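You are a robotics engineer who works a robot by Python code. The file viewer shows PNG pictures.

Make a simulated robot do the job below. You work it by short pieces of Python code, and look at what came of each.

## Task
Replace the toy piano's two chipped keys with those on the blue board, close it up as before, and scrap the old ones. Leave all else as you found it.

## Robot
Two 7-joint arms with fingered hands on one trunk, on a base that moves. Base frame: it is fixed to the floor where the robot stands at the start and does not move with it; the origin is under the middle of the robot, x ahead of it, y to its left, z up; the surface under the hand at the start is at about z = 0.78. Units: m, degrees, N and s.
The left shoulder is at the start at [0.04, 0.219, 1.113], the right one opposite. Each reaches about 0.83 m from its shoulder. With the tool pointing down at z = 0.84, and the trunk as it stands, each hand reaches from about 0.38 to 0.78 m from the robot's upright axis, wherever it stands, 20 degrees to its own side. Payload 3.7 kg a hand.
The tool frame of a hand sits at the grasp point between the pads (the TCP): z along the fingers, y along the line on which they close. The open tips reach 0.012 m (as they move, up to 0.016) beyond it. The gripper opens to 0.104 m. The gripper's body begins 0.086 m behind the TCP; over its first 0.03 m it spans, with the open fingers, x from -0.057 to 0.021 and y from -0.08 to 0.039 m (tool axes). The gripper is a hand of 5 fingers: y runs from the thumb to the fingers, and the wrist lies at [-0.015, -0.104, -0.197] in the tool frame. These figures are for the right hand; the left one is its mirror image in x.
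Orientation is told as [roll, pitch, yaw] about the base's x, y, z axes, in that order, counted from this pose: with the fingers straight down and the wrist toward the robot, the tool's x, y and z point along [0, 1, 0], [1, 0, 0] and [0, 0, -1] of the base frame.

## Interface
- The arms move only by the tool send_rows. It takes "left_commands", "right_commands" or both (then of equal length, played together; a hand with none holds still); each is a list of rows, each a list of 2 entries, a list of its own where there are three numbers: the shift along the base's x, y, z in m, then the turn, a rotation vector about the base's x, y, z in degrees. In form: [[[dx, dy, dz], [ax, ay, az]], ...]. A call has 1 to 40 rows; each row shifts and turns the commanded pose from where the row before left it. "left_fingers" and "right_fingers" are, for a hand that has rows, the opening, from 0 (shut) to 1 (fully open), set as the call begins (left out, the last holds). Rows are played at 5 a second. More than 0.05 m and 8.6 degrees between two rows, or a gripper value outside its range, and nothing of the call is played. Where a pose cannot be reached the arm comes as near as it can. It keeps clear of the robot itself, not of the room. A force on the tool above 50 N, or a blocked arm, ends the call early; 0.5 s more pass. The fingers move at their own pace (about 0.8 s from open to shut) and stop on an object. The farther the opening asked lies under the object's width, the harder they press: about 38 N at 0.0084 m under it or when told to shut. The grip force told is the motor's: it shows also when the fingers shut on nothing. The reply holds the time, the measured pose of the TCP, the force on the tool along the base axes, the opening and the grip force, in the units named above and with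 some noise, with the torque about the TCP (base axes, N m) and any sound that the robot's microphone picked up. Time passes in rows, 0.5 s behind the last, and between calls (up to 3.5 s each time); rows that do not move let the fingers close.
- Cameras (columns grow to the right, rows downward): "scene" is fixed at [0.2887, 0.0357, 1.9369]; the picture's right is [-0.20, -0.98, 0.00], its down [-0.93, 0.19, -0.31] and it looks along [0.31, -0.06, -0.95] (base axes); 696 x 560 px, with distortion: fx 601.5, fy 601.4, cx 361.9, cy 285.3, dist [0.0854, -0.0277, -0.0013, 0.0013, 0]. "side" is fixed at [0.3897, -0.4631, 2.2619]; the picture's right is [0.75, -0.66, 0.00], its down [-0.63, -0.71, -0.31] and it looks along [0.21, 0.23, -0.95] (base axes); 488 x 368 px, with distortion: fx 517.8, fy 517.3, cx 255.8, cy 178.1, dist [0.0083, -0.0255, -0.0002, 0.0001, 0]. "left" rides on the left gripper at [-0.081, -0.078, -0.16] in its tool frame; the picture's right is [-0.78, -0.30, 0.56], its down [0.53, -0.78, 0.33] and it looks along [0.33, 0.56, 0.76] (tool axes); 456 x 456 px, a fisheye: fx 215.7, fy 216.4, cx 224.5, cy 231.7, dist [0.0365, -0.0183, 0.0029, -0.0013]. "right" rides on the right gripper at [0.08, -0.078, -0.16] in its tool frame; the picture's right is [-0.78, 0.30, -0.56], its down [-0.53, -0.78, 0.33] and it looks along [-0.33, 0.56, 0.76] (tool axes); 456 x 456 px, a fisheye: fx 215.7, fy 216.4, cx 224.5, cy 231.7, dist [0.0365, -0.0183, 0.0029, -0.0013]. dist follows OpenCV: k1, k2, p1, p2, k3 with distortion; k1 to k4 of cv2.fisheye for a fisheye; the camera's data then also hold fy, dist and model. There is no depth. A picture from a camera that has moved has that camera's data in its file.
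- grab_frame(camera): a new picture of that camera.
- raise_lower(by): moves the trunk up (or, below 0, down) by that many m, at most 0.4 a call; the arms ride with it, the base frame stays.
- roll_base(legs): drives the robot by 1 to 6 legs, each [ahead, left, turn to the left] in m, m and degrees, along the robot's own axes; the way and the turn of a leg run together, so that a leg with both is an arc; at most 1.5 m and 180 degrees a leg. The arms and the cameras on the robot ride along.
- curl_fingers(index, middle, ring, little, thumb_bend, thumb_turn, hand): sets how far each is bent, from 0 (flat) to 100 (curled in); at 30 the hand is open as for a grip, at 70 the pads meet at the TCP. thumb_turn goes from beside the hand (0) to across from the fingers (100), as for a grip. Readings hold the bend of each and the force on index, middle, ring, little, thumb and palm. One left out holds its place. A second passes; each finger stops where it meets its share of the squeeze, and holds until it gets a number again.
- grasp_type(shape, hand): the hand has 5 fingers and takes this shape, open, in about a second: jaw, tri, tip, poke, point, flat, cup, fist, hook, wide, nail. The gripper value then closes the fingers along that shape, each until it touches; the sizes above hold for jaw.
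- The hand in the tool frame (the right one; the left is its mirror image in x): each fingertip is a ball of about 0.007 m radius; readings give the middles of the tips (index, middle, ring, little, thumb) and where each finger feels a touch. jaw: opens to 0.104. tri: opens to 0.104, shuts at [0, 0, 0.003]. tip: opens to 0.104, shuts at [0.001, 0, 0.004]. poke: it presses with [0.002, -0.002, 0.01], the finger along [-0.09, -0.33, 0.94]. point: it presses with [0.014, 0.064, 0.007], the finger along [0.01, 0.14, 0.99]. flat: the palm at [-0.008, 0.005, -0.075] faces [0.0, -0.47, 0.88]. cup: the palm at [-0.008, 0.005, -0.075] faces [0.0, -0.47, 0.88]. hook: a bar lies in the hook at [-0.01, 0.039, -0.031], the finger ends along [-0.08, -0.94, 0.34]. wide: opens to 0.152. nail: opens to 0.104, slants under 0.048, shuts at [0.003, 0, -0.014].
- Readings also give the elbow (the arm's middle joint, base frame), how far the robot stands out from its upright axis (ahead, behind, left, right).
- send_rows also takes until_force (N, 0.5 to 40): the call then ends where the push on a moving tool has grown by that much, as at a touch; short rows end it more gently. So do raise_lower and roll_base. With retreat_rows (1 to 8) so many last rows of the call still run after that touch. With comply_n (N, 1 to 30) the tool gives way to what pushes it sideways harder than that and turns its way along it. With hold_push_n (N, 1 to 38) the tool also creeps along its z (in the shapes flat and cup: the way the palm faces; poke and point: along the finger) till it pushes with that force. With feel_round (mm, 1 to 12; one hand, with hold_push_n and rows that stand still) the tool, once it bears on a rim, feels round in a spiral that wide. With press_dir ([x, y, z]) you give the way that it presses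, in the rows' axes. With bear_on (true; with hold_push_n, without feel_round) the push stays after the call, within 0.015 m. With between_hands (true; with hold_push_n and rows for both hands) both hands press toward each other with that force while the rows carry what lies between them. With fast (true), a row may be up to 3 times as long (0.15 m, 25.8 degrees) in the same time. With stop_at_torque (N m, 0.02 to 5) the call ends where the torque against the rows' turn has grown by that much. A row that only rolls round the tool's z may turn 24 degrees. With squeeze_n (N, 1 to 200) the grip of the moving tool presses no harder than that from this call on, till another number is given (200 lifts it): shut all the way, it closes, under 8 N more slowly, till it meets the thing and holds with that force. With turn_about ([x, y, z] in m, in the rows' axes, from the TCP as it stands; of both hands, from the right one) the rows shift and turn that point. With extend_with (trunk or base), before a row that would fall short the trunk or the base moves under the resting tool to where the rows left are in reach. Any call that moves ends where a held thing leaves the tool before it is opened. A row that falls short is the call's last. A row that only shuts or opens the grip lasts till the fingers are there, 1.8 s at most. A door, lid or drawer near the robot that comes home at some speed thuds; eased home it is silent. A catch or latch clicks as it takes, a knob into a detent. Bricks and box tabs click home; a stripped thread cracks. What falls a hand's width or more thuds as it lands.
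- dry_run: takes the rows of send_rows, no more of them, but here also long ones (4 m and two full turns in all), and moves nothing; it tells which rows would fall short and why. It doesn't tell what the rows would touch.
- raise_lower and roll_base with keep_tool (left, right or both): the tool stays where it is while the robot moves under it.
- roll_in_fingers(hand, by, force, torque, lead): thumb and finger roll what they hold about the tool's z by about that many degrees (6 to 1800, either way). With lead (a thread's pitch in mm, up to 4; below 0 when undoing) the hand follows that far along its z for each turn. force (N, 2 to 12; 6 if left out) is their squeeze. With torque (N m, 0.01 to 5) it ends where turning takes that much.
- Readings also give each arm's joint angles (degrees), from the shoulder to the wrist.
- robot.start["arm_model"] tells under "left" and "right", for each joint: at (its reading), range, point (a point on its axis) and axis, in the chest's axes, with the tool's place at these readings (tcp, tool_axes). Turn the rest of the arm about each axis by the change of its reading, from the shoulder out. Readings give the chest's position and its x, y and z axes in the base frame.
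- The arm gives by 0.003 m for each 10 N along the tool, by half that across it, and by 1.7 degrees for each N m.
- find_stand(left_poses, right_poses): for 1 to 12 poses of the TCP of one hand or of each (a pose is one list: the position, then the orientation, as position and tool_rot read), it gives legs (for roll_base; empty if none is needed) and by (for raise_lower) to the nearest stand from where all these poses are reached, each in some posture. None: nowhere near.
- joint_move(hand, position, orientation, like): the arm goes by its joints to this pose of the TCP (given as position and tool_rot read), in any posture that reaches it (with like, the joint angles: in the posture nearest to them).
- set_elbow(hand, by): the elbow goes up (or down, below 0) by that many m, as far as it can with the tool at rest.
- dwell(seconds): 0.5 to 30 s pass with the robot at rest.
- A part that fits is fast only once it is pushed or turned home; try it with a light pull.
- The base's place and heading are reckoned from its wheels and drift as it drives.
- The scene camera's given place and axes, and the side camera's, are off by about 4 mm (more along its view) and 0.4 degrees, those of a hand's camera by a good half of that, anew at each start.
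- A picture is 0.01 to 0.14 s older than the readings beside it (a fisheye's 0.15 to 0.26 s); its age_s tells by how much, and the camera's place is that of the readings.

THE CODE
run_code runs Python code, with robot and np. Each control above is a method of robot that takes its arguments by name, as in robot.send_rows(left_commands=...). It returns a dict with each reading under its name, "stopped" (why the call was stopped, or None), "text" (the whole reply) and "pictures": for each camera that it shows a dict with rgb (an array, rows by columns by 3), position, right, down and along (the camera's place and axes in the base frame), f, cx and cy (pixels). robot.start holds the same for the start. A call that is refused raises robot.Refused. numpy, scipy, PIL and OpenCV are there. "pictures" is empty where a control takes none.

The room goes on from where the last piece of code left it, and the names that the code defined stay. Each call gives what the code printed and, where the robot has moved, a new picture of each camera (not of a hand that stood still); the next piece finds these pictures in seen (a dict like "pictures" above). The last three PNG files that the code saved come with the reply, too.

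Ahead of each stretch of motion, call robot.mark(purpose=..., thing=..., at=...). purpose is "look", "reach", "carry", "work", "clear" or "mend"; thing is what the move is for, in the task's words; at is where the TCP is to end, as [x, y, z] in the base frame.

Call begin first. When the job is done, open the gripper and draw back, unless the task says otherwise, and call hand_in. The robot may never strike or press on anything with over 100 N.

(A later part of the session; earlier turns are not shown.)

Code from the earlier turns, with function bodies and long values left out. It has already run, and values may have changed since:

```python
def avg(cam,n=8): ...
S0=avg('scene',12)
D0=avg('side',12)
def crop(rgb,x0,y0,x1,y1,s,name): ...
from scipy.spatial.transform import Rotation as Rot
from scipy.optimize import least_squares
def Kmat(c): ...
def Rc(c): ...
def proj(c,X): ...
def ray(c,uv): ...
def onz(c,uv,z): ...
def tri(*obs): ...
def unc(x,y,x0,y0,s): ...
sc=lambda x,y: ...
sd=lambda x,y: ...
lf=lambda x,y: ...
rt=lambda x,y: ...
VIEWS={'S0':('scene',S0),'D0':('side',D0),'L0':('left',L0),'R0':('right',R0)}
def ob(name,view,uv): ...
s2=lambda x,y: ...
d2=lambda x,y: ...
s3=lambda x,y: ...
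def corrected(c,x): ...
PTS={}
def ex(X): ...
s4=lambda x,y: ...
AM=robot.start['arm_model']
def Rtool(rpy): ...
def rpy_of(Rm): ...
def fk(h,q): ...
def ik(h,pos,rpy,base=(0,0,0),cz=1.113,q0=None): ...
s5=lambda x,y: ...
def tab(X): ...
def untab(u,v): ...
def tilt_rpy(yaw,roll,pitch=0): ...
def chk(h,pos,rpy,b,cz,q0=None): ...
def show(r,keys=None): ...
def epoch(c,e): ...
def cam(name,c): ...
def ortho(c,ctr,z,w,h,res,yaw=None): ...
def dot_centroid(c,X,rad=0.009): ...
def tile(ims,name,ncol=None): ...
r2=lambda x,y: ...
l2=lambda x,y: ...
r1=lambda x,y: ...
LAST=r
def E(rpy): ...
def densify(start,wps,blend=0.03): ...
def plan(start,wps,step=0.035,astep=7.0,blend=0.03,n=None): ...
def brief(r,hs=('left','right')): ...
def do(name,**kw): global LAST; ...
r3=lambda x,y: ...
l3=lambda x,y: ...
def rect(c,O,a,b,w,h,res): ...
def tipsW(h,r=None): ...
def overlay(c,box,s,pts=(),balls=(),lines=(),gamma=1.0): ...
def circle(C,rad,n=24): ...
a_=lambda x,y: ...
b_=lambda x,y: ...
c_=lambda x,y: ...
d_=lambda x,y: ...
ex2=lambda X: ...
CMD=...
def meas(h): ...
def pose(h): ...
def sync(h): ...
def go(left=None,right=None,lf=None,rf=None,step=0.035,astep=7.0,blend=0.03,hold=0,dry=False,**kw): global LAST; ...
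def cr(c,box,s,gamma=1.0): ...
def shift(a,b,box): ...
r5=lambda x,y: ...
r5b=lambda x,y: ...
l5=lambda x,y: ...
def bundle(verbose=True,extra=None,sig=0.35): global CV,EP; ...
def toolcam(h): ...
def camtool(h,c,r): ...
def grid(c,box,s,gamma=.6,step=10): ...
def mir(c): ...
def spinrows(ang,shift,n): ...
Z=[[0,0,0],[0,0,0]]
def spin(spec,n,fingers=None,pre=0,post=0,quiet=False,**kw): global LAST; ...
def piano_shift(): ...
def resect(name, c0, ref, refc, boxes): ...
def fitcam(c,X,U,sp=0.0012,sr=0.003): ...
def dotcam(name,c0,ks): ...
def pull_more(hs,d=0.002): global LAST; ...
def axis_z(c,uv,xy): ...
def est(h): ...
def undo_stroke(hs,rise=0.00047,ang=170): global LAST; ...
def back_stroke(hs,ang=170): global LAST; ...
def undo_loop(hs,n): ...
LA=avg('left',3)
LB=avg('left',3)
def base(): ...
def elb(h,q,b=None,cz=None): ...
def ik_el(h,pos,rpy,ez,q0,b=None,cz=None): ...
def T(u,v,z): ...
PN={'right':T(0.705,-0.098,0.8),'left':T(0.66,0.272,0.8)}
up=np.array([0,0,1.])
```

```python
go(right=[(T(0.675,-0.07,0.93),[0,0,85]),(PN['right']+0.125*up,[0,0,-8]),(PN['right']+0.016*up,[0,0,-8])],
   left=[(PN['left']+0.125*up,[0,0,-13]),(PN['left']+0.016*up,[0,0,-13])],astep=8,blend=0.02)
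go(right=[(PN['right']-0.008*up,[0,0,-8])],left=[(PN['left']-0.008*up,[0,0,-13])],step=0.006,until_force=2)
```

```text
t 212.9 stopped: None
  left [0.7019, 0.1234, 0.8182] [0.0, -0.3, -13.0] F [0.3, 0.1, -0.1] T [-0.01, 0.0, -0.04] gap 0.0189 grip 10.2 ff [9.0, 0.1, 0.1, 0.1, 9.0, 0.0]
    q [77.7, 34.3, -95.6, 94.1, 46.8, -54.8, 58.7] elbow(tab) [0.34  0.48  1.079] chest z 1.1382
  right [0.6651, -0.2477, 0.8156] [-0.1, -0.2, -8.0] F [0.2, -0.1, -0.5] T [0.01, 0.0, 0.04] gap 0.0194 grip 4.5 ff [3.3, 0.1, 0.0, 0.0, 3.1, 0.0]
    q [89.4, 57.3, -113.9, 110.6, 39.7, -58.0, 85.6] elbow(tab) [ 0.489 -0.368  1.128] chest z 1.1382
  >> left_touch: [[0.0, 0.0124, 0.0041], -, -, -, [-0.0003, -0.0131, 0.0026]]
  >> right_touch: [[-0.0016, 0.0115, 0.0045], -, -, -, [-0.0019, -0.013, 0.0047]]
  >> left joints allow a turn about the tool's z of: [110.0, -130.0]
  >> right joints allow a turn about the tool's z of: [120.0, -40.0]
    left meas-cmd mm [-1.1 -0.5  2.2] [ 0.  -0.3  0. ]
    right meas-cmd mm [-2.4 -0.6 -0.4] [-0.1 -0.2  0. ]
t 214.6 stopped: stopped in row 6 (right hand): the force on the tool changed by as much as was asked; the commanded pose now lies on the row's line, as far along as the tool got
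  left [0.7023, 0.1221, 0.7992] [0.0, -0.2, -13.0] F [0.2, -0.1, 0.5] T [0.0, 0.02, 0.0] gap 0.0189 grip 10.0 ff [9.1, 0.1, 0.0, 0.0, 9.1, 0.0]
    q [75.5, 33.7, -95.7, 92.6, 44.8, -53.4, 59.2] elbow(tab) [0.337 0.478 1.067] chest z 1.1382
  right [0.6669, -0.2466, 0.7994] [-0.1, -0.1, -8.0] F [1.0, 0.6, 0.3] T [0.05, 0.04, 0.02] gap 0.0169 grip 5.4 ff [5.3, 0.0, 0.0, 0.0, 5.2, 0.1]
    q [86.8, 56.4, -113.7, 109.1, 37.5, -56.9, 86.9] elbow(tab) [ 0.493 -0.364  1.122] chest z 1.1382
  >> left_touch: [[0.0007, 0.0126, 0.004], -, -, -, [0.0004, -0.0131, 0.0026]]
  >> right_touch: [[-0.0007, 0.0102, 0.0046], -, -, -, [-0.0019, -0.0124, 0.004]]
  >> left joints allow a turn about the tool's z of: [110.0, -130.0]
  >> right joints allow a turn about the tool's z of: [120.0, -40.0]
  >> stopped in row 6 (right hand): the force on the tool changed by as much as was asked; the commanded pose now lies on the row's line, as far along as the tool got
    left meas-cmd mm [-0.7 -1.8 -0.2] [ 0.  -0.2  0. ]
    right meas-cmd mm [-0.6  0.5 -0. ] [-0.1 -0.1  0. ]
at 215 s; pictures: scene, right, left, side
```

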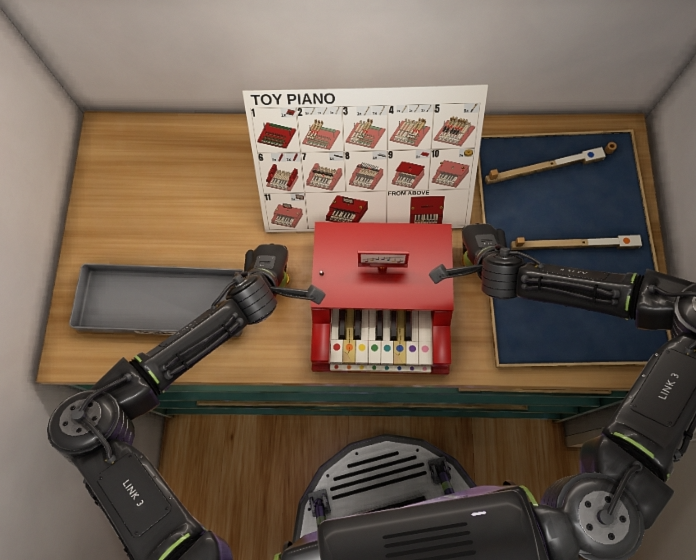

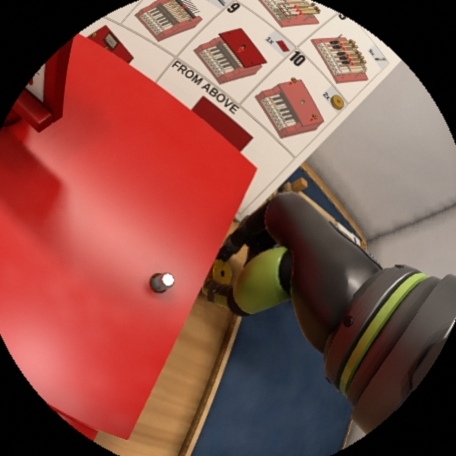

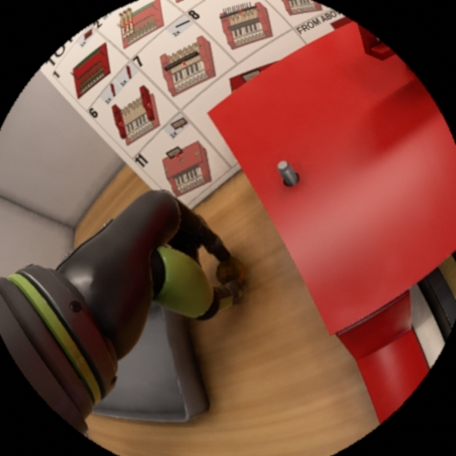

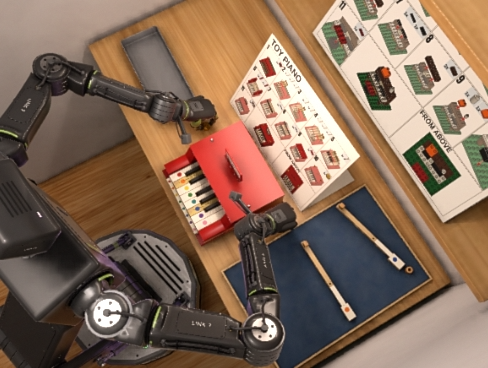

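```python
VIEWS['R10']=('right',avg('right',4)); VIEWS['L10']=('left',avg('left',4))
go(left=[(CMD['left'][0]-0.008*up,[0,0,-13])],right=[(CMD['right'][0]-0.006*up,[0,0,-8])],step=0.003,until_force=2)
Ra=avg('right',3); La=avg('left',3)
tile([grid(Ra,(140,230,260,320),5),grid(mir(La),(140,230,260,320),5),grid(VIEWS['R10'][1],(140,255,190,305),10),grid(VIEWS['L10'][1],(265,150,315,200),10)],'a.png',2)
```

```text
t 216.0 stopped: stopped in row 4 (right hand): the force on the tool changed by as much as was asked; the commanded pose now lies on the row's line, as far along as the tool got
  left [0.7024, 0.1226, 0.7959] [0.0, -0.2, -13.0] F [-0.8, 1.3, -1.1] T [0.0, 0.02, 0.02] gap 0.0189 grip 10.3 ff [9.0, 0.1, 0.1, 0.0, 9.0, 0.0]
    q [75.0, 33.5, -95.7, 92.2, 44.3, -53.1, 59.3] elbow(tab) [0.339 0.476 1.065] chest z 1.1382
  right [0.6669, -0.2482, 0.7972] [-0.2, -0.1, -8.0] F [0.1, 0.6, 0.7] T [0.02, 0.01, -0.01] gap 0.0165 grip 6.2 ff [6.1, 0.1, 0.1, 0.1, 6.0, 0.0]
    q [86.5, 56.4, -113.6, 108.9, 37.3, -56.8, 86.9] elbow(tab) [ 0.49  -0.363  1.117] chest z 1.1382
  >> left_touch: [[-0.0008, 0.0119, 0.0041], -, -, -, [-0.001, -0.0133, 0.0025]]
  >> right_touch: [[-0.0014, 0.0108, 0.0047], -, -, -, [-0.0022, -0.0134, 0.0037]]
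  >> left joints allow a turn about the tool's z of: [100.0, -130.0]
  >> right joints allow a turn about the tool's z of: [120.0, -40.0]
  >> stopped in row 4 (right hand): the force on the tool changed by as much as was asked; the commanded pose now lies on the row's line, as far along as the tool got
    left meas-cmd mm [-0.6 -1.3  0. ] [ 0.  -0.2  0. ]
    right meas-cmd mm [-0.6 -1.1  0. ] [-0.2 -0.1  0. ]
at 216 s; pictures: scene, left, side, a.png
```

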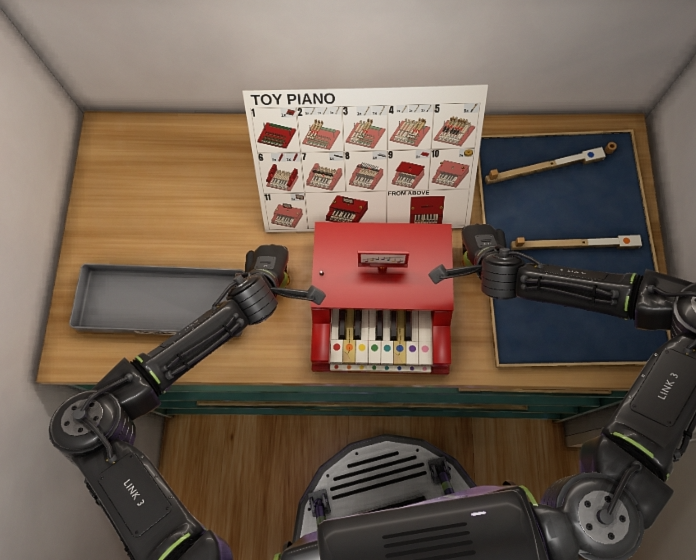

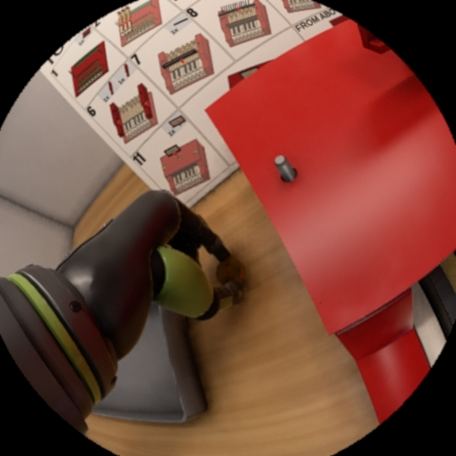

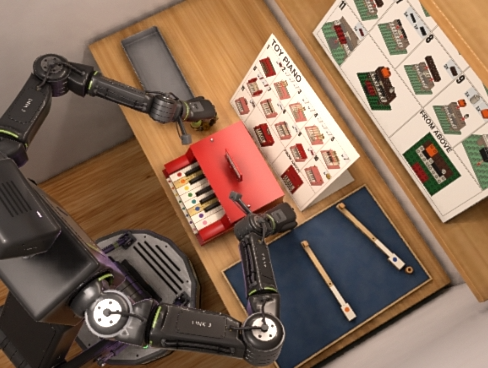

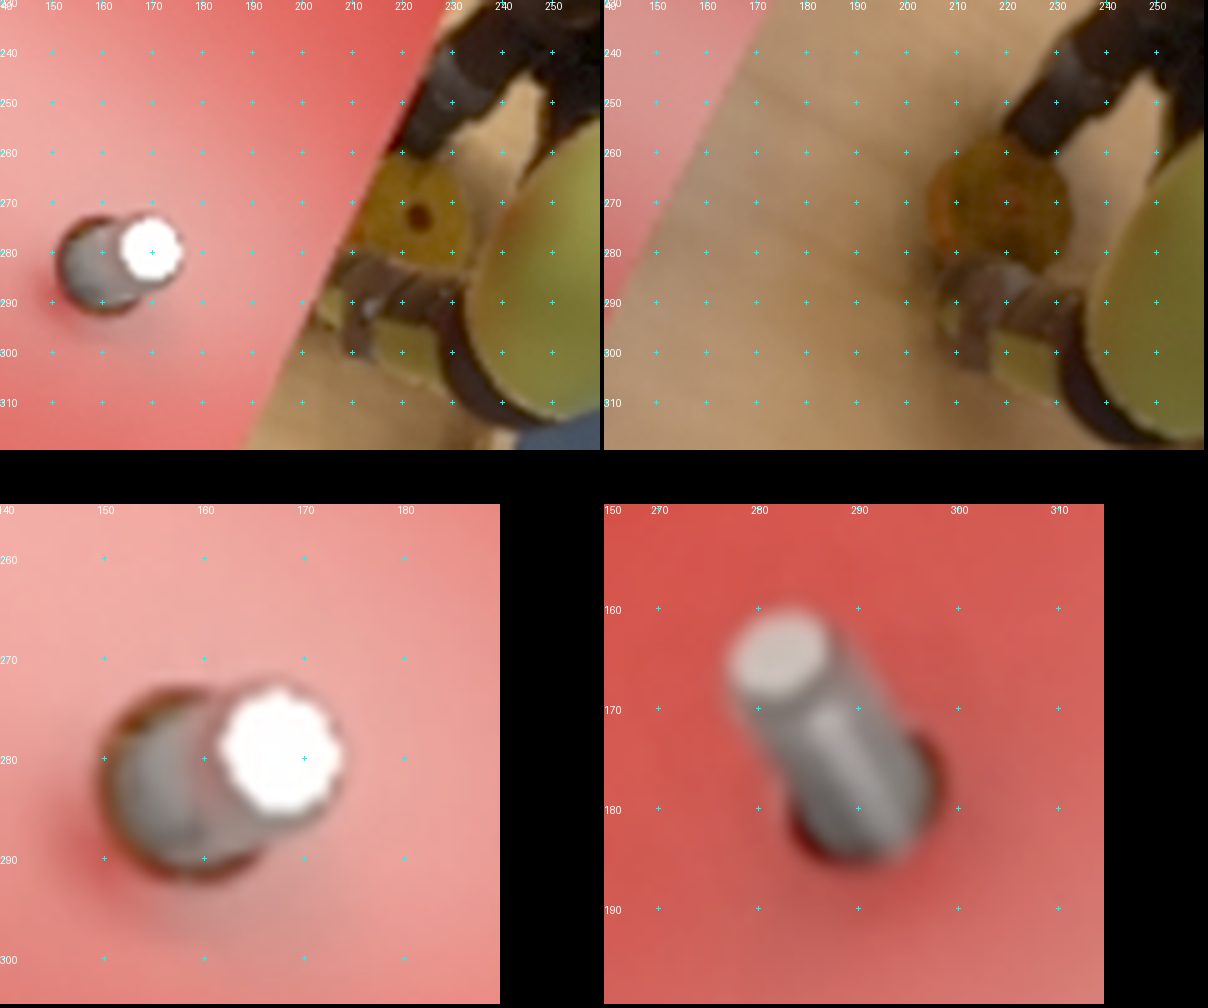

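```python
go(left=[(CMD['left'][0]-0.008*up,[0,0,-13])],right=[(CMD['right'][0]-0.006*up,[0,0,-8])],step=0.003,until_force=3,hold=2)
```

```text
t 217.1 stopped: stopped in row 3 (left hand): the force on the tool changed by as much as was asked; the commanded pose now lies on the row's line, as far along as the tool got
  left [0.704, 0.1226, 0.7948] [0.0, -0.2, -13.0] F [0.1, 0.3, 1.3] T [0.01, 0.02, 0.01] gap 0.0189 grip 9.7 ff [9.4, 0.1, 0.1, 0.0, 9.6, 0.0]
    q [74.9, 33.4, -95.6, 91.9, 44.3, -53.0, 59.1] elbow(tab) [0.339 0.473 1.064] chest z 1.1382
  right [0.665, -0.2473, 0.7946] [-0.2, -0.1, -8.0] F [0.6, 0.5, 0.4] T [-0.03, -0.06, -0.05] gap 0.0185 grip 4.5 ff [4.6, 0.0, 0.0, 0.0, 4.2, 0.0]
    q [86.3, 56.4, -113.5, 108.9, 37.1, -56.8, 86.9] elbow(tab) [ 0.492 -0.364  1.12 ] chest z 1.1382
  >> left_touch: [[0.0, 0.012, 0.0035], -, -, -, [-0.0012, -0.0131, 0.0036]]
  >> right_touch: [[-0.0024, 0.0116, 0.0039], -, -, -, [-0.0017, -0.0122, 0.0027]]
  >> left joints allow a turn about the tool's z of: [100.0, -130.0]
  >> right joints allow a turn about the tool's z of: [120.0, -40.0]
  >> stopped in row 3 (left hand): the force on the tool changed by as much as was asked; the commanded pose now lies on the row's line, as far along as the tool got
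    left meas-cmd mm [ 1.  -1.3  0. ] [ 0.  -0.2  0. ]
    right meas-cmd mm [-2.5 -0.2 -0.1] [-0.2 -0.1  0. ]
at 217 s; pictures: scene, side
```

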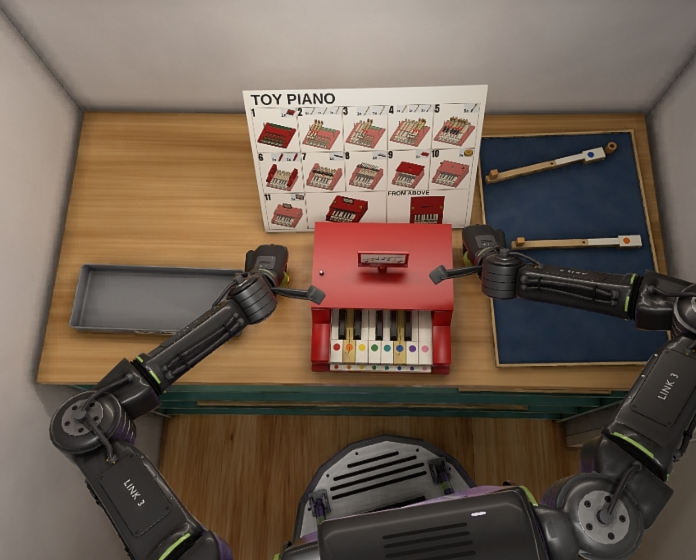

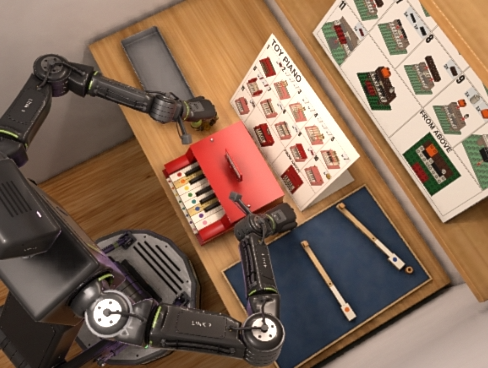

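```python
PNUT={h:(est(h)+CMD[h][0])/2 for h in('left','right')}; print(PNUT)
robot.mark(purpose="clear",thing="both thumb nuts",at=(PNUT['right']+0.06*up).tolist())
do('send_rows',left_commands=[Z,[[0,0,0.008],[0,0,0]],[[0,0,0.02],[0,0,0]],[[0,0,0.02],[0,0,0]]],right_commands=[Z,[[0,0,0.008],[0,0,0]],[[0,0,0.02],[0,0,0]],[[0,0,0.02],[0,0,0]]],left_fingers=0.38,right_fingers=0.38)
for h in('left','right'): CMD[h][0]=est(h)
VIEWS['R11']=('right',avg('right',3)); VIEWS['L11']=('left',avg('left',3))
# boss
def bossfit(x,y): return [circle([x,y,0.8775],0.008),circle([x,y,0.893],0.008)]
Lb=bossfit(0.6555,-0.0686)
ims=[]
for v in ['R3','L3','R5','L5','R9']:
    c=CV.get(v) or cam(*VIEWS[v]); u=proj(c,[0.656,-0.069,0.888])[0].astype(int); ims.append(overlay(c,(u[0]-22,u[1]-22,u[0]+22,u[1]+22),10,lines=Lb,gamma=.6))
tile(ims,'a.png',3)
```

```text
{'left': array([0.7035, 0.1233, 0.7948]), 'right': array([ 0.6663, -0.2472,  0.7946])}
t 219.4 stopped: None
  left [0.7027, 0.123, 0.8433] [0.0, -0.2, -13.0] F [0.3, -0.3, 0.1] T [-0.01, -0.01, -0.01] gap 0.0394 grip 0.1 ff [0.0, 0.0, 0.0, 0.0, 0.0, 0.0]
    q [79.1, 35.1, -93.1, 95.8, 49.2, -57.8, 56.9] elbow(tab) [0.338 0.482 1.087] chest z 1.1382
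  right [0.6659, -0.2492, 0.8431] [-0.1, -0.1, -8.0] F [0.0, 0.3, -0.6] T [0.01, 0.0, -0.01] gap 0.0384 grip 0.1 ff [0.0, 0.0, 0.0, 0.0, 0.0, 0.0]
    q [91.4, 58.9, -110.8, 112.5, 43.8, -60.8, 81.8] elbow(tab) [ 0.483 -0.373  1.14 ] chest z 1.1382
  >> left joints allow a turn about the tool's z of: [110.0, -140.0]
  >> right joints allow a turn about the tool's z of: [120.0, -40.0]
at 219 s; pictures: scene, right, left, side, a.png
```

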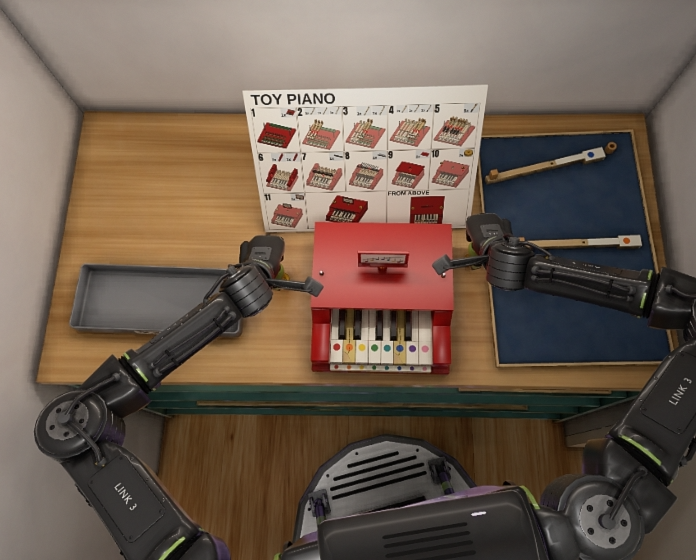

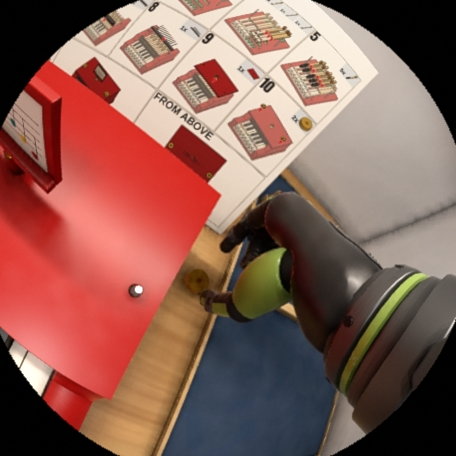

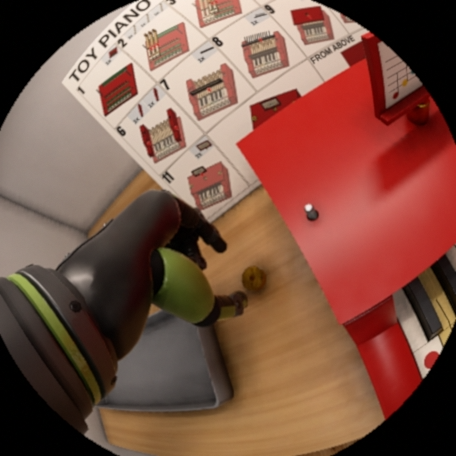

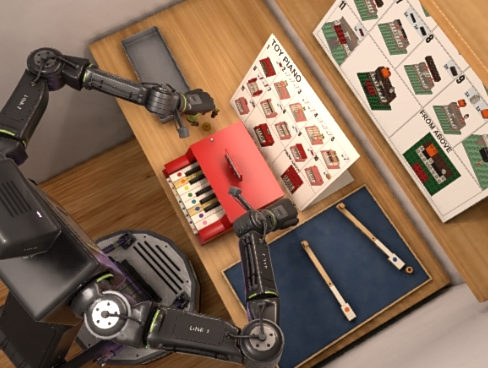

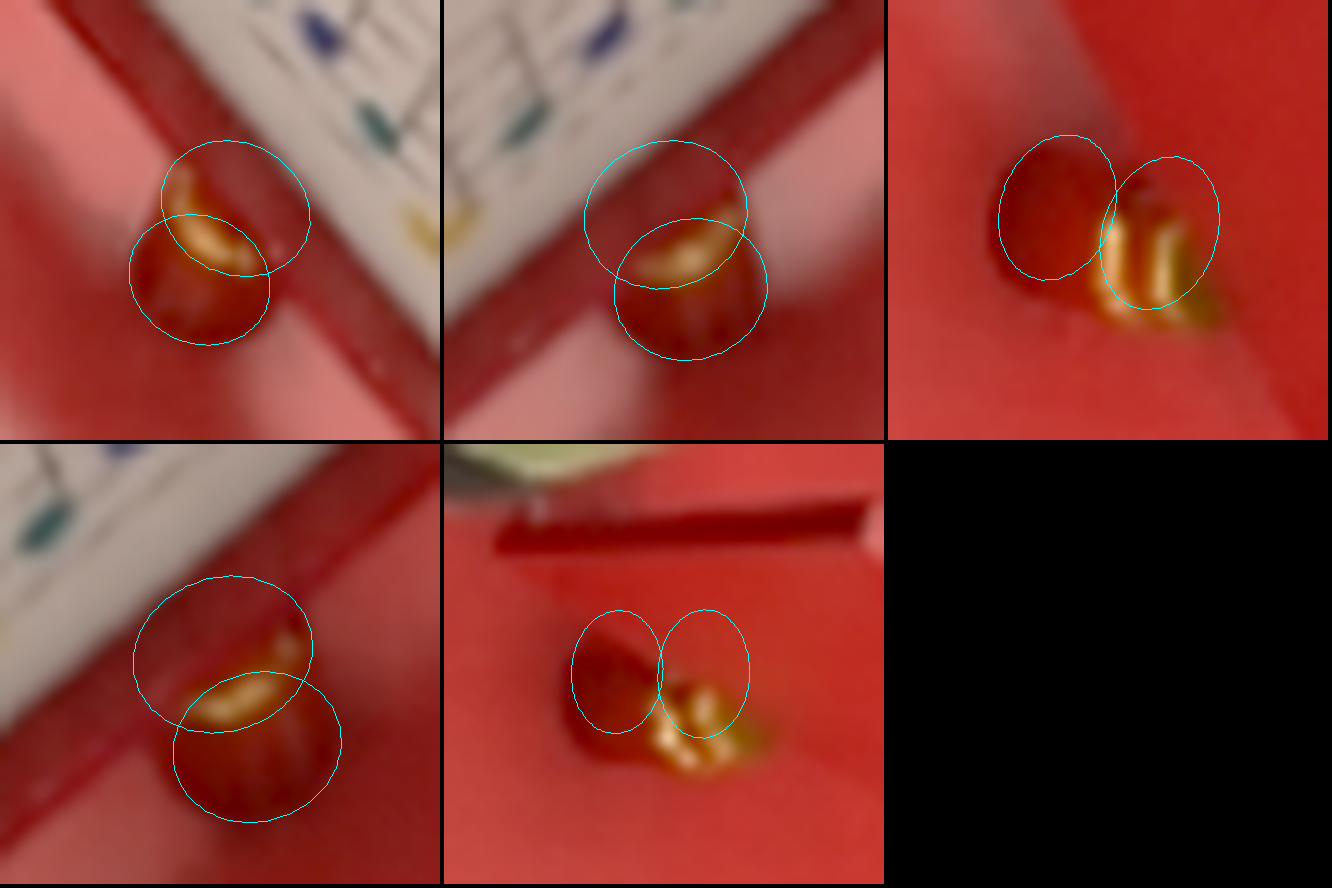

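```python
S=cam('scene',S0); D=cam('side',D0)
for uv in [(260,120),(1078,150),(1048,470),(197,435)]: print('tray',tab(onz(S,s4(*uv),0.812)))
for k in ['cardBL','cardTL','cardBR','cardTR','boardFL','boardBR','lidFL','lidBR','noHam','nbHam']: print(k,tab(PTS[k]))
for uv in [(36.5,382),(480,388),(84,112),(648,114)]: print('table',tab(onz(S,uv,0.7825)))
crop(VIEWS['L11'][1]['rgb'],60,40,330,456,3,'a.png')
for u,v,y in [(0.785,0.48,-13),(0.79,0.48,-13),(0.79,0.48,-3)]:
    p=T(u,v,0.805); print(u,v,y,chk('left',p,[0,0,y],base(),1.138,LAST['left_joint angles']),chk('left',p,[0,0,y],base(),1.08,LAST['left_joint angles'])[::3])
    print(robot.dry_run(left_commands=[[(p-CMD['left'][0]).tolist(),[0,0,y+13]]])['text'])
```

```text
tray [0.6774 0.6581 0.812 ]
tray [0.67  0.341 0.812]
tray [0.5414 0.3423 0.812 ]
tray [0.5512 0.661  0.812 ]
cardBL [0.7621 0.3115 0.7881]
cardTL [0.9093 0.3174 1.0469]
cardBR [ 0.7761 -0.1031  0.7892]
cardTR [ 0.9257 -0.0983  1.0467]
boardFL [ 0.4909 -0.1449  0.7911]
boardBR [ 0.9998 -0.4503  0.7916]
lidFL [0.5783 0.2027 0.877 ]
lidBR [ 0.7441 -0.055   0.8768]
noHam [ 0.7332 -0.1953  0.8272]
nbHam [ 0.881  -0.1511  0.8271]
table [0.4516 0.7169 0.7825]
table [ 0.4507 -0.1129  0.7825]
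table [1.0359 0.7202 0.7825]
table [ 1.0428 -0.4909  0.7825]
0.785 0.48 -13 (7.1, [76, 12, -79, 8, 98, -42, -29], [0.41, 0.38, 1.07], 0.611) (0.0, 0.611)
left hand would fall short: row 1 (row 1: the arm is stretched; short by 0.013 m and 0.0 degrees; the last pose is in reach with the trunk moved by -0.05 m; with extend_with the robot looks for a place from which the rows are in reach)
left fingertips at the last pose, as now bent (base frame): [[0.896, 0.294, 0.8], [0.868, 0.31, 0.852], [0.869, 0.326, 0.859], [0.87, 0.337, 0.866], [0.843, 0.306, 0.801]]
0.79 0.48 -13 (10.5, [76, 11, -80, 8, 98, -42, -29], [0.41, 0.37, 1.07], 0.611) (2.9, 0.611)
left hand would fall short: row 1 (row 1: the arm is stretched; short by 0.018 m and 0.0 degrees; the last pose is in reach with the trunk moved by -0.1 m; with extend_with the robot looks for a place from which the rows are in reach)
left fingertips at the last pose, as now bent (base frame): [[0.901, 0.293, 0.8], [0.873, 0.309, 0.852], [0.873, 0.325, 0.859], [0.875, 0.336, 0.866], [0.847, 0.305, 0.801]]
0.79 0.48 -3 (4.6, [76, 10, -82, 8, 90, -40, -13], [0.41, 0.37, 1.07], 0.611) (0.0, 0.607)
left hand would fall short: row 1 (row 1: the arm is stretched; short by 0.008 m and 0.0 degrees; the last pose is in reach with the trunk moved by -0.05 m; with extend_with the robot looks for a place from which the rows are in reach)
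left fingertips at the last pose, as now bent (base frame): [[0.902, 0.298, 0.8], [0.871, 0.308, 0.852], [0.869, 0.325, 0.859], [0.868, 0.336, 0.866], [0.847, 0.301, 0.801]]
at 219 s; pictures: scene, side, a.png
```

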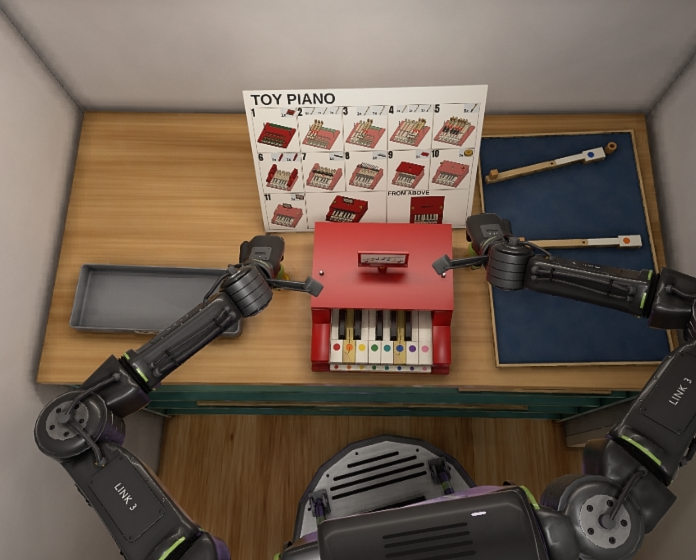

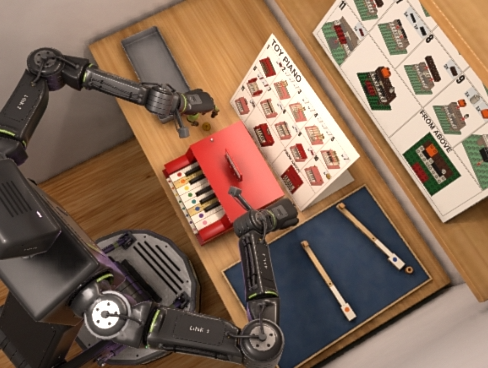

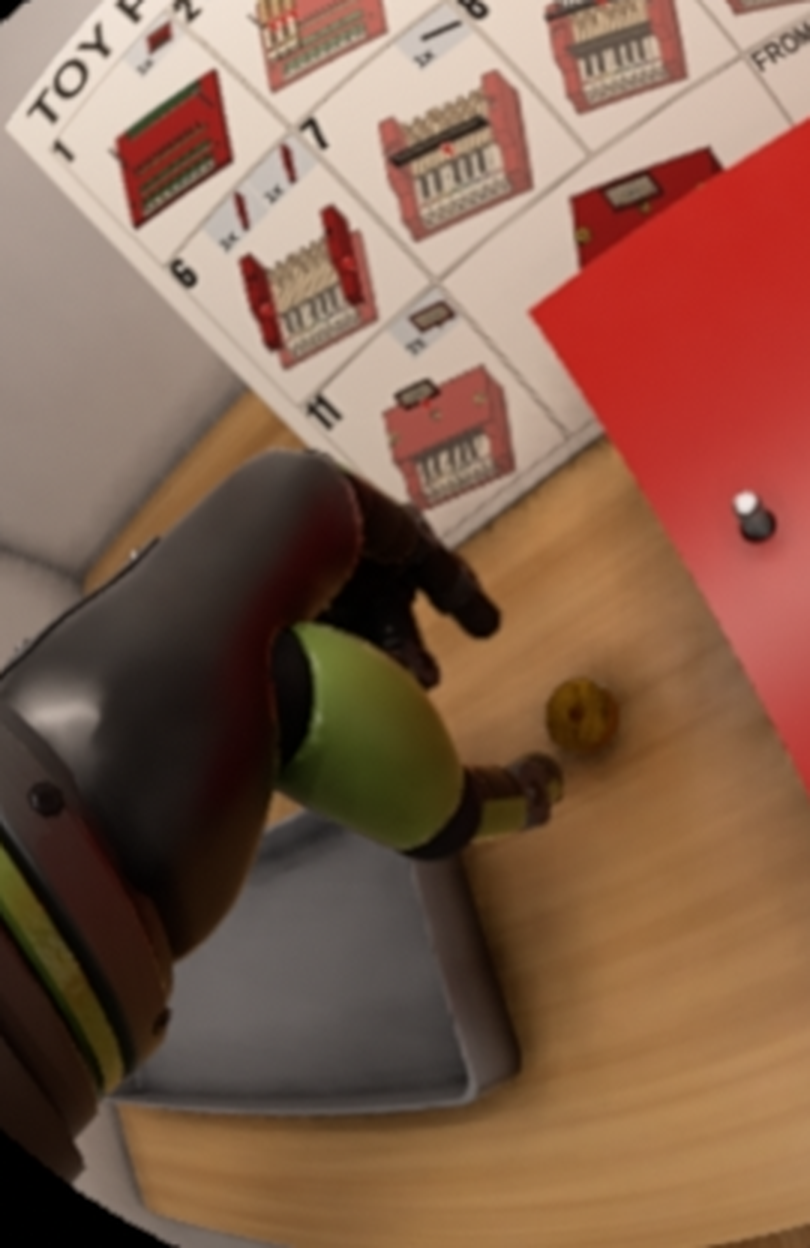

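```python
BOSS=np.array([0.657,-0.069,0.8905])
robot.mark(purpose="reach",thing="piano lid, by its brass boss",at=BOSS.tolist())
do('set_elbow',hand='right',by=-0.16)
do('grasp_type',shape='tri',hand='left'); print(LAST['left_fingertips'],LAST['left_bend'])
CMD['right'][0]=(CMD['right'][0]+meas('right')[0])/2
go(left=[(T(0.66,0.265,0.985),[0,0,-13]),(BOSS+0.095*up,[0,0,-13])],right=[(T(0.745,-0.20,0.90),[0,0,0])],lf=0.40,blend=0.06)
print(LAST['left_fingertips'],LAST['left_bend'])
```

```text
t 221.5 stopped: None
  right [0.6658, -0.2477, 0.8439] [-0.2, 0.0, -8.1] F [-0.2, 0.1, 0.2] T [-0.01, 0.0, -0.03] gap 0.0384 grip 0.1 ff [0.0, 0.0, 0.1, 0.0, 0.0, 0.0]
    q [37.7, 50.5, -41.4, 112.3, 32.5, -82.2, 53.8] elbow(tab) [ 0.441 -0.362  0.981] chest z 1.1383
t 222.4 stopped: None
  left [0.7024, 0.123, 0.8431] [0.0, -0.2, -13.0] F [0.3, 1.4, 0.2] T [0.0, 0.05, 0.0] gap 0.0943 grip 0.1 ff [0.1, 0.0, 0.1, 0.1, 0.1, 0.1]
    q [80.0, 35.0, -94.3, 95.7, 49.6, -57.1, 57.5] elbow(tab) [0.34  0.479 1.092] chest z 1.1383
[[-0.0079, 0.0565, 0.0031], [0.0089, 0.0531, 0.0037], [0.025, -0.0071, -0.0546], [0.0364, -0.0081, -0.0621], [0.0002, -0.0593, 0.0015]] [32.0, 35.0, 95.0, 96.0, 33.0, 97.0]
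t 225.2 stopped: None
  left [0.6568, -0.0686, 0.9855] [0.0, -0.2, -12.9] F [0.4, 0.3, -0.4] T [-0.03, 0.02, -0.01] gap 0.0413 grip 0.0 ff [0.1, 0.1, 0.0, 0.0, 0.1, 0.0]
    q [95.9, 7.3, -87.3, 91.0, 61.1, -79.6, 70.3] elbow(tab) [0.427 0.354 1.163] chest z 1.1297
  right [0.6862, -0.3547, 0.9002] [0.1, 0.3, 0.1] F [0.8, 0.2, -0.6] T [-0.02, 0.02, -0.01] gap 0.0384 grip 0.0 ff [0.0, 0.0, 0.1, 0.0, 0.1, 0.0]
    q [41.3, 64.2, -32.8, 103.1, 55.3, -72.6, 29.8] elbow(tab) [ 0.422 -0.41   1.03 ] chest z 1.1297
  >> left joints allow a turn about the tool's z of: [120.0, -80.0]
  >> right joints allow a turn about the tool's z of: [160.0, -130.0]
    left meas-cmd mm [-0.2  0.4  0. ] [ 0.  -0.2  0.1]
    right meas-cmd mm [1.5 0.6 0.2] [0.1 0.3 0.1]
[[-0.009, 0.0278, 0.0042], [0.0086, 0.0286, 0.0041], [0.025, -0.0071, -0.0546], [0.0364, -0.0081, -0.0621], [-0.0001, -0.0289, 0.003]] [54.0, 54.0, 95.0, 96.0, 54.0, 100.0]
at 225 s; pictures: scene, right, left, side
```

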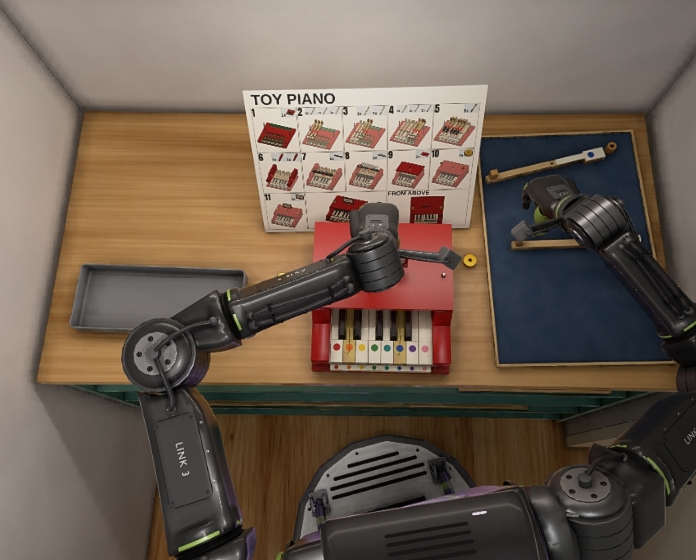

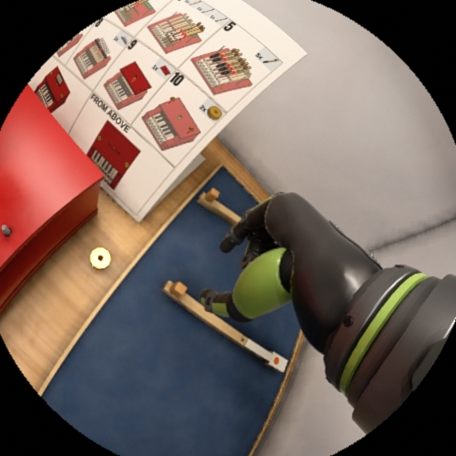

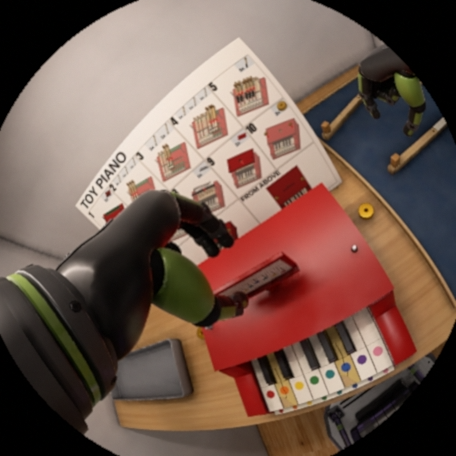

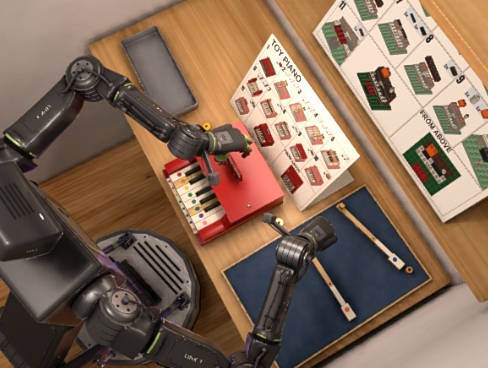

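```python
VIEWS['R12']=('right',avg('right',4)); VIEWS['L12']=('left',avg('left',3)); print(LAST['stands out'])
do('curl_fingers',hand='left',ring=38,little=38); print(LAST['left_fingertips'],LAST['left_bend'])
go(left=[(BOSS+0.04*up,[0,0,-13])],step=0.02)
go(left=[(BOSS+0.001*up,[0,0,-13])],step=0.008,until_force=2)
Lc=avg('left',4); cL=cam('left',Lc); tl=tipsW('left')
tile([overlay(cL,(150,140,330,330),6,balls=[tl[0],tl[1],tl[4]],lines=[circle([0.657,-0.069,0.8775],0.0087),circle([0.657,-0.069,0.893],0.0087)],gamma=.6)],'a.png')
print(LAST['left_fingertips'])
```

```text
[0.571, 0.363, 0.291, 0.577]
t 226.4 stopped: None
  left [0.6569, -0.0684, 0.9853] [0.0, -0.2, -13.0] F [0.6, -0.4, 0.4] T [-0.03, -0.01, -0.02] gap 0.0419 grip 0.0 ff [0.1, 0.0, 0.0, 0.1, 0.0, 0.1]
    q [95.8, 7.3, -87.3, 91.0, 61.1, -79.6, 70.3] elbow(tab) [0.427 0.354 1.163] chest z 1.1297
  >> left_mean force: [0.14, 0.16, -0.1]
  >> right_mean force: [-0.02, -0.27, 0.23]
[[-0.009, 0.0278, 0.0042], [0.0086, 0.0286, 0.0041], [0.028, -0.0062, -0.045], [0.0385, -0.0079, -0.0531], [-0.0001, -0.0289, 0.003]] [54.0, 54.0, 89.0, 91.0, 54.0, 100.0]
t 227.9 stopped: None
  left [0.6573, -0.0689, 0.931] [0.0, -0.4, -12.9] F [-0.8, 0.3, 3.1] T [0.05, -0.06, 0.04] gap 0.0419 grip 1.6 ff [0.0, 0.1, 3.2, 0.1, 0.1, 0.0]
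    q [91.2, 7.4, -90.0, 91.8, 55.9, -77.1, 72.5] elbow(tab) [0.426 0.354 1.128] chest z 1.121
  >> left_touch: [-, -, [0.0297, 0.0014, -0.0232], -, -]
  >> left joints allow a turn about the tool's z of: [120.0, -80.0]
    left meas-cmd mm [0.3 0.1 0.5] [ 0.  -0.4  0.1]
t 228.8 stopped: stopped in row 2 (left hand): the force on the tool changed by as much as was asked; the commanded pose now lies on the row's line, as far along as the tool got
  left [0.6577, -0.0686, 0.9313] [0.1, -0.3, -13.0] F [1.0, 0.7, 2.6] T [0.1, 0.0, 0.03] gap 0.0419 grip 1.0 ff [0.1, 0.1, 2.6, 0.1, 0.0, 0.0]
    q [91.2, 7.4, -89.9, 91.8, 55.9, -77.3, 72.4] elbow(tab) [0.426 0.354 1.128] chest z 1.121
  >> left_touch: [-, -, [0.0316, 0.0017, -0.0236], -, -]
  >> left joints allow a turn about the tool's z of: [120.0, -80.0]
  >> stopped in row 2 (left hand): the force on the tool changed by as much as was asked; the commanded pose now lies on the row's line, as far along as the tool got
    left meas-cmd mm [0.7 0.4 0.8] [ 0.1 -0.3  0. ]
[[-0.009, 0.0278, 0.0042], [0.0086, 0.0286, 0.0041], [0.0268, 0.0081, -0.0266], [0.038, 0.0062, -0.0322], [-0.0001, -0.0289, 0.003]]
at 229 s; pictures: scene, left, side, a.png
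```

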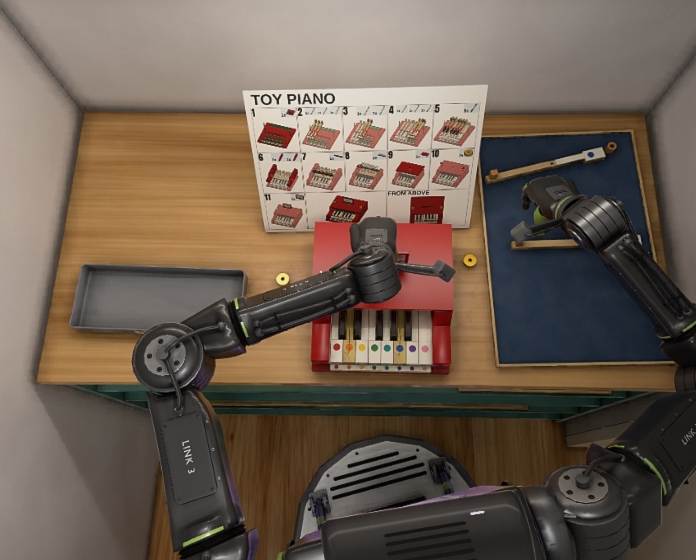

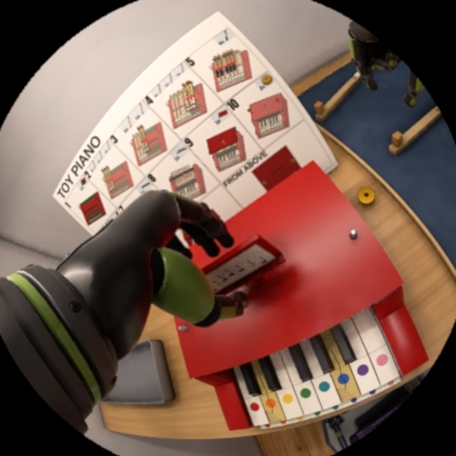

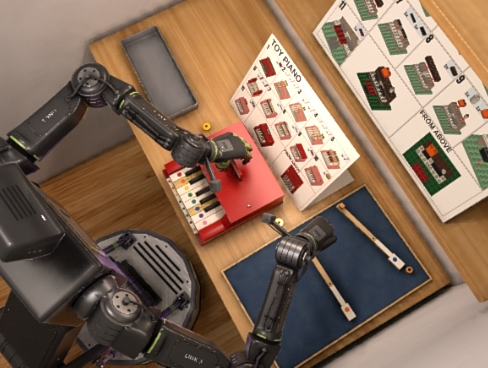

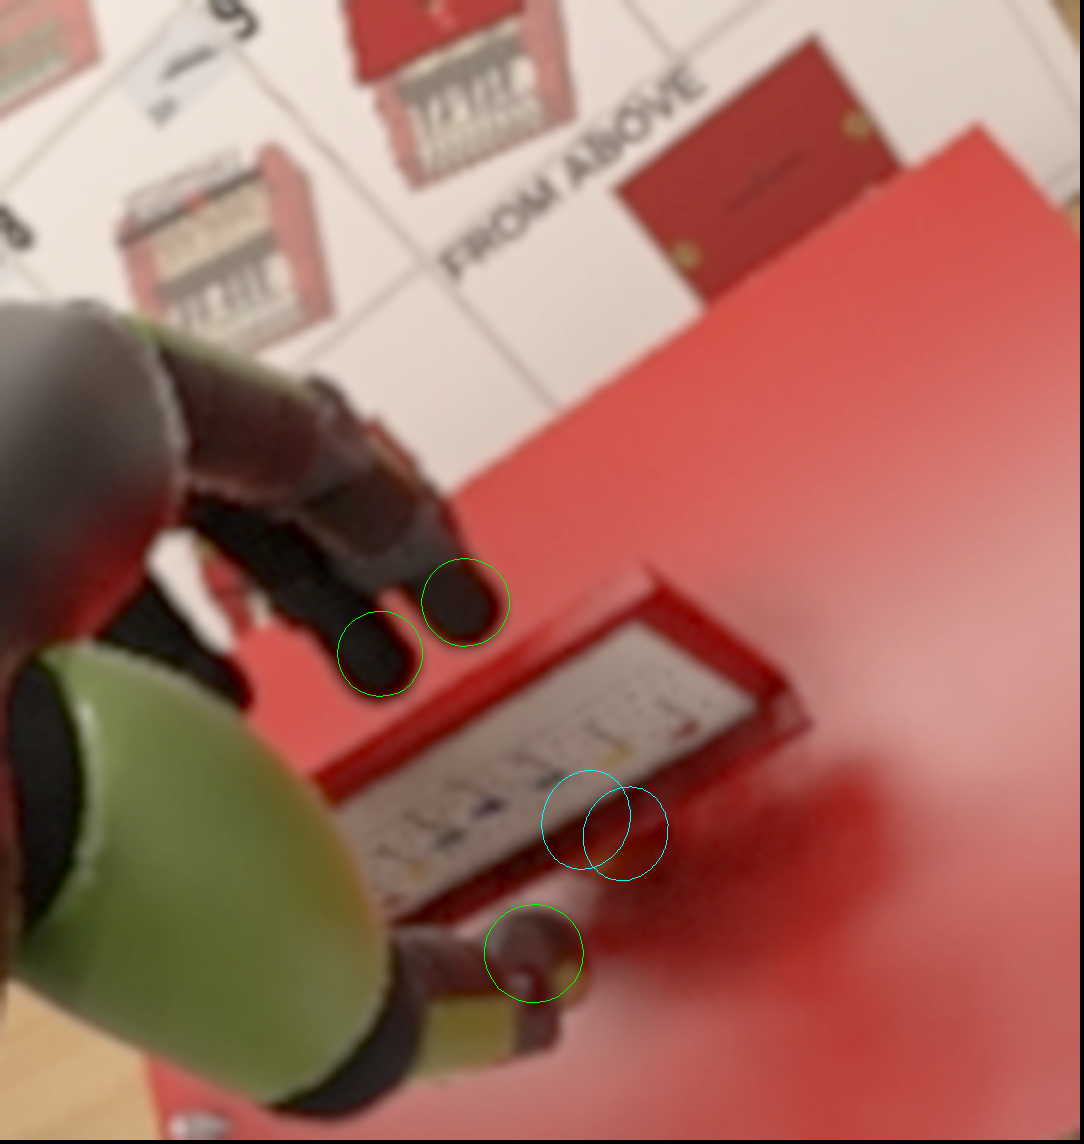

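```python
print(LAST['left_bend'])
robot.mark(purpose="mend",thing="ring finger resting on the music stand",at=(BOSS+0.047*up).tolist())
go(left=[(BOSS+0.047*up,[0,0,-13])],hold=2); print(LAST['left_bend'])
do('curl_fingers',hand='left',ring=30,little=30); print(LAST['left_fingertips'],LAST['left_bend'])
```

```text
[54.0, 54.0, 77.0, 77.0, 55.0, 100.0]
t 229.9 stopped: None
  left [0.656, -0.07, 0.9376] [0.0, -0.2, -13.0] F [-0.4, 1.0, -0.1] T [-0.03, 0.02, 0.01] gap 0.0419 grip 0.0 ff [0.0, 0.1, 0.0, 0.0, 0.0, 0.0]
    q [92.4, 7.4, -88.7, 91.7, 57.4, -78.3, 71.6] elbow(tab) [0.426 0.36  1.128] chest z 1.1142
  >> left_mean force: [0.41, 0.2, -0.05]
  >> right_mean force: [-0.3, 0.21, -0.2]
  >> left joints allow a turn about the tool's z of: [120.0, -80.0]
    left meas-cmd mm [-1.  -1.   0.1] [ 0.  -0.2  0. ]
[54.0, 54.0, 70.0, 75.0, 55.0, 100.0]
t 231.2 stopped: None
  left [0.6559, -0.0701, 0.9376] [0.0, -0.2, -13.0] F [0.0, 0.7, -0.1] T [0.01, 0.02, 0.0] gap 0.042 grip 0.1 ff [0.0, 0.0, 0.1, 0.0, 0.0, 0.0]
    q [92.4, 7.4, -88.7, 91.7, 57.4, -78.3, 71.6] elbow(tab) [0.426 0.36  1.128] chest z 1.1142
  >> left_mean force: [0.14, 0.21, -0.25]
  >> right_mean force: [0.12, 0.02, -0.19]
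[[-0.009, 0.0278, 0.0042], [0.0086, 0.0286, 0.0041], [0.0273, 0.0274, -0.0113], [0.0379, 0.0173, -0.0243], [-0.0001, -0.0289, 0.003]] [54.0, 54.0, 59.0, 69.0, 55.0, 100.0]
at 231 s; pictures: scene, left, side
```

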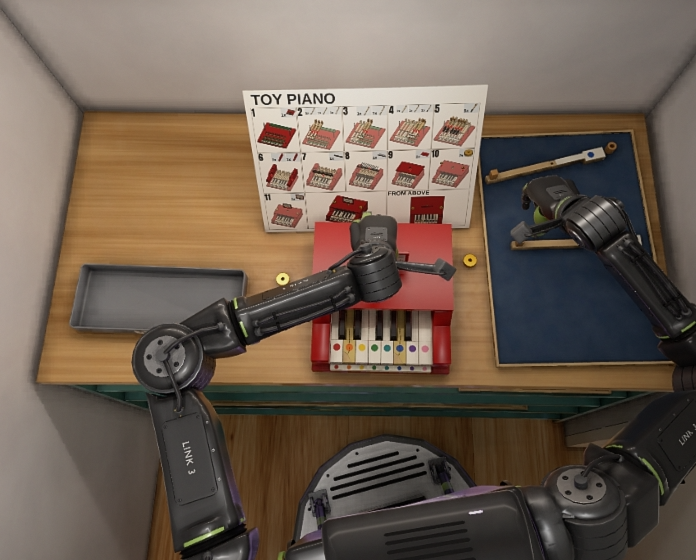

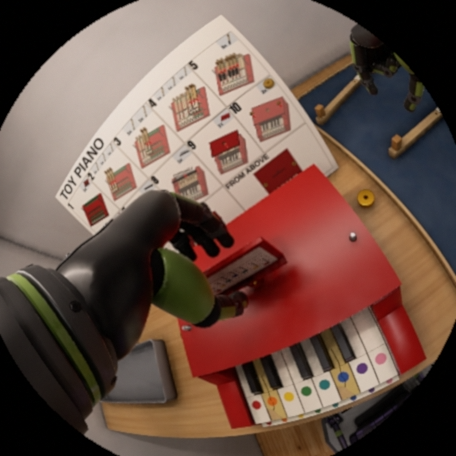

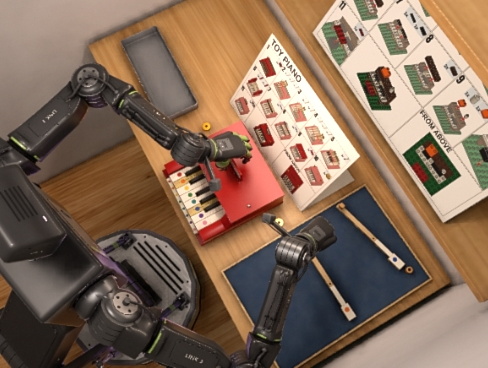

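```python
robot.mark(purpose="reach",thing="piano lid, by its brass boss",at=BOSS.tolist())
go(left=[(BOSS+[0.0005,0.0005,0.001],[0,0,-13])],step=0.008,until_force=2,squeeze_n=20)
Lc=avg('left',4); cL=cam('left',Lc); tl=tipsW('left')
tile([overlay(cL,(150,140,330,330),6,balls=[tl[0],tl[1],tl[4]],lines=[circle([0.657,-0.069,0.8775],0.0087),circle([0.657,-0.069,0.893],0.0087)],gamma=.6)],'a.png')
print(LAST['left_fingertips'],LAST['left_bend'])
```

```text
t 233.7 stopped: None
  left [0.6581, -0.0697, 0.8913] [0.0, -0.2, -12.9] F [0.6, 0.2, -0.9] T [0.03, 0.02, 0.0] gap 0.042 grip 0.1 ff [0.0, 0.0, 0.0, 0.0, 0.0, 0.1]
    q [87.6, 7.3, -91.6, 91.3, 52.1, -75.4, 73.4] elbow(tab) [0.428 0.357 1.101] chest z 1.1142
  >> left joints allow a turn about the tool's z of: [120.0, -80.0]
    left meas-cmd mm [ 0.6 -1.2 -0.2] [ 0.  -0.2  0.1]
[[-0.009, 0.0278, 0.0042], [0.0086, 0.0286, 0.0041], [0.0267, 0.0529, -0.0004], [0.0394, 0.0411, -0.0149], [-0.0001, -0.0289, 0.003]] [54.0, 54.0, 35.0, 47.0, 53.0, 100.0]
at 234 s; pictures: scene, left, side, a.png
```

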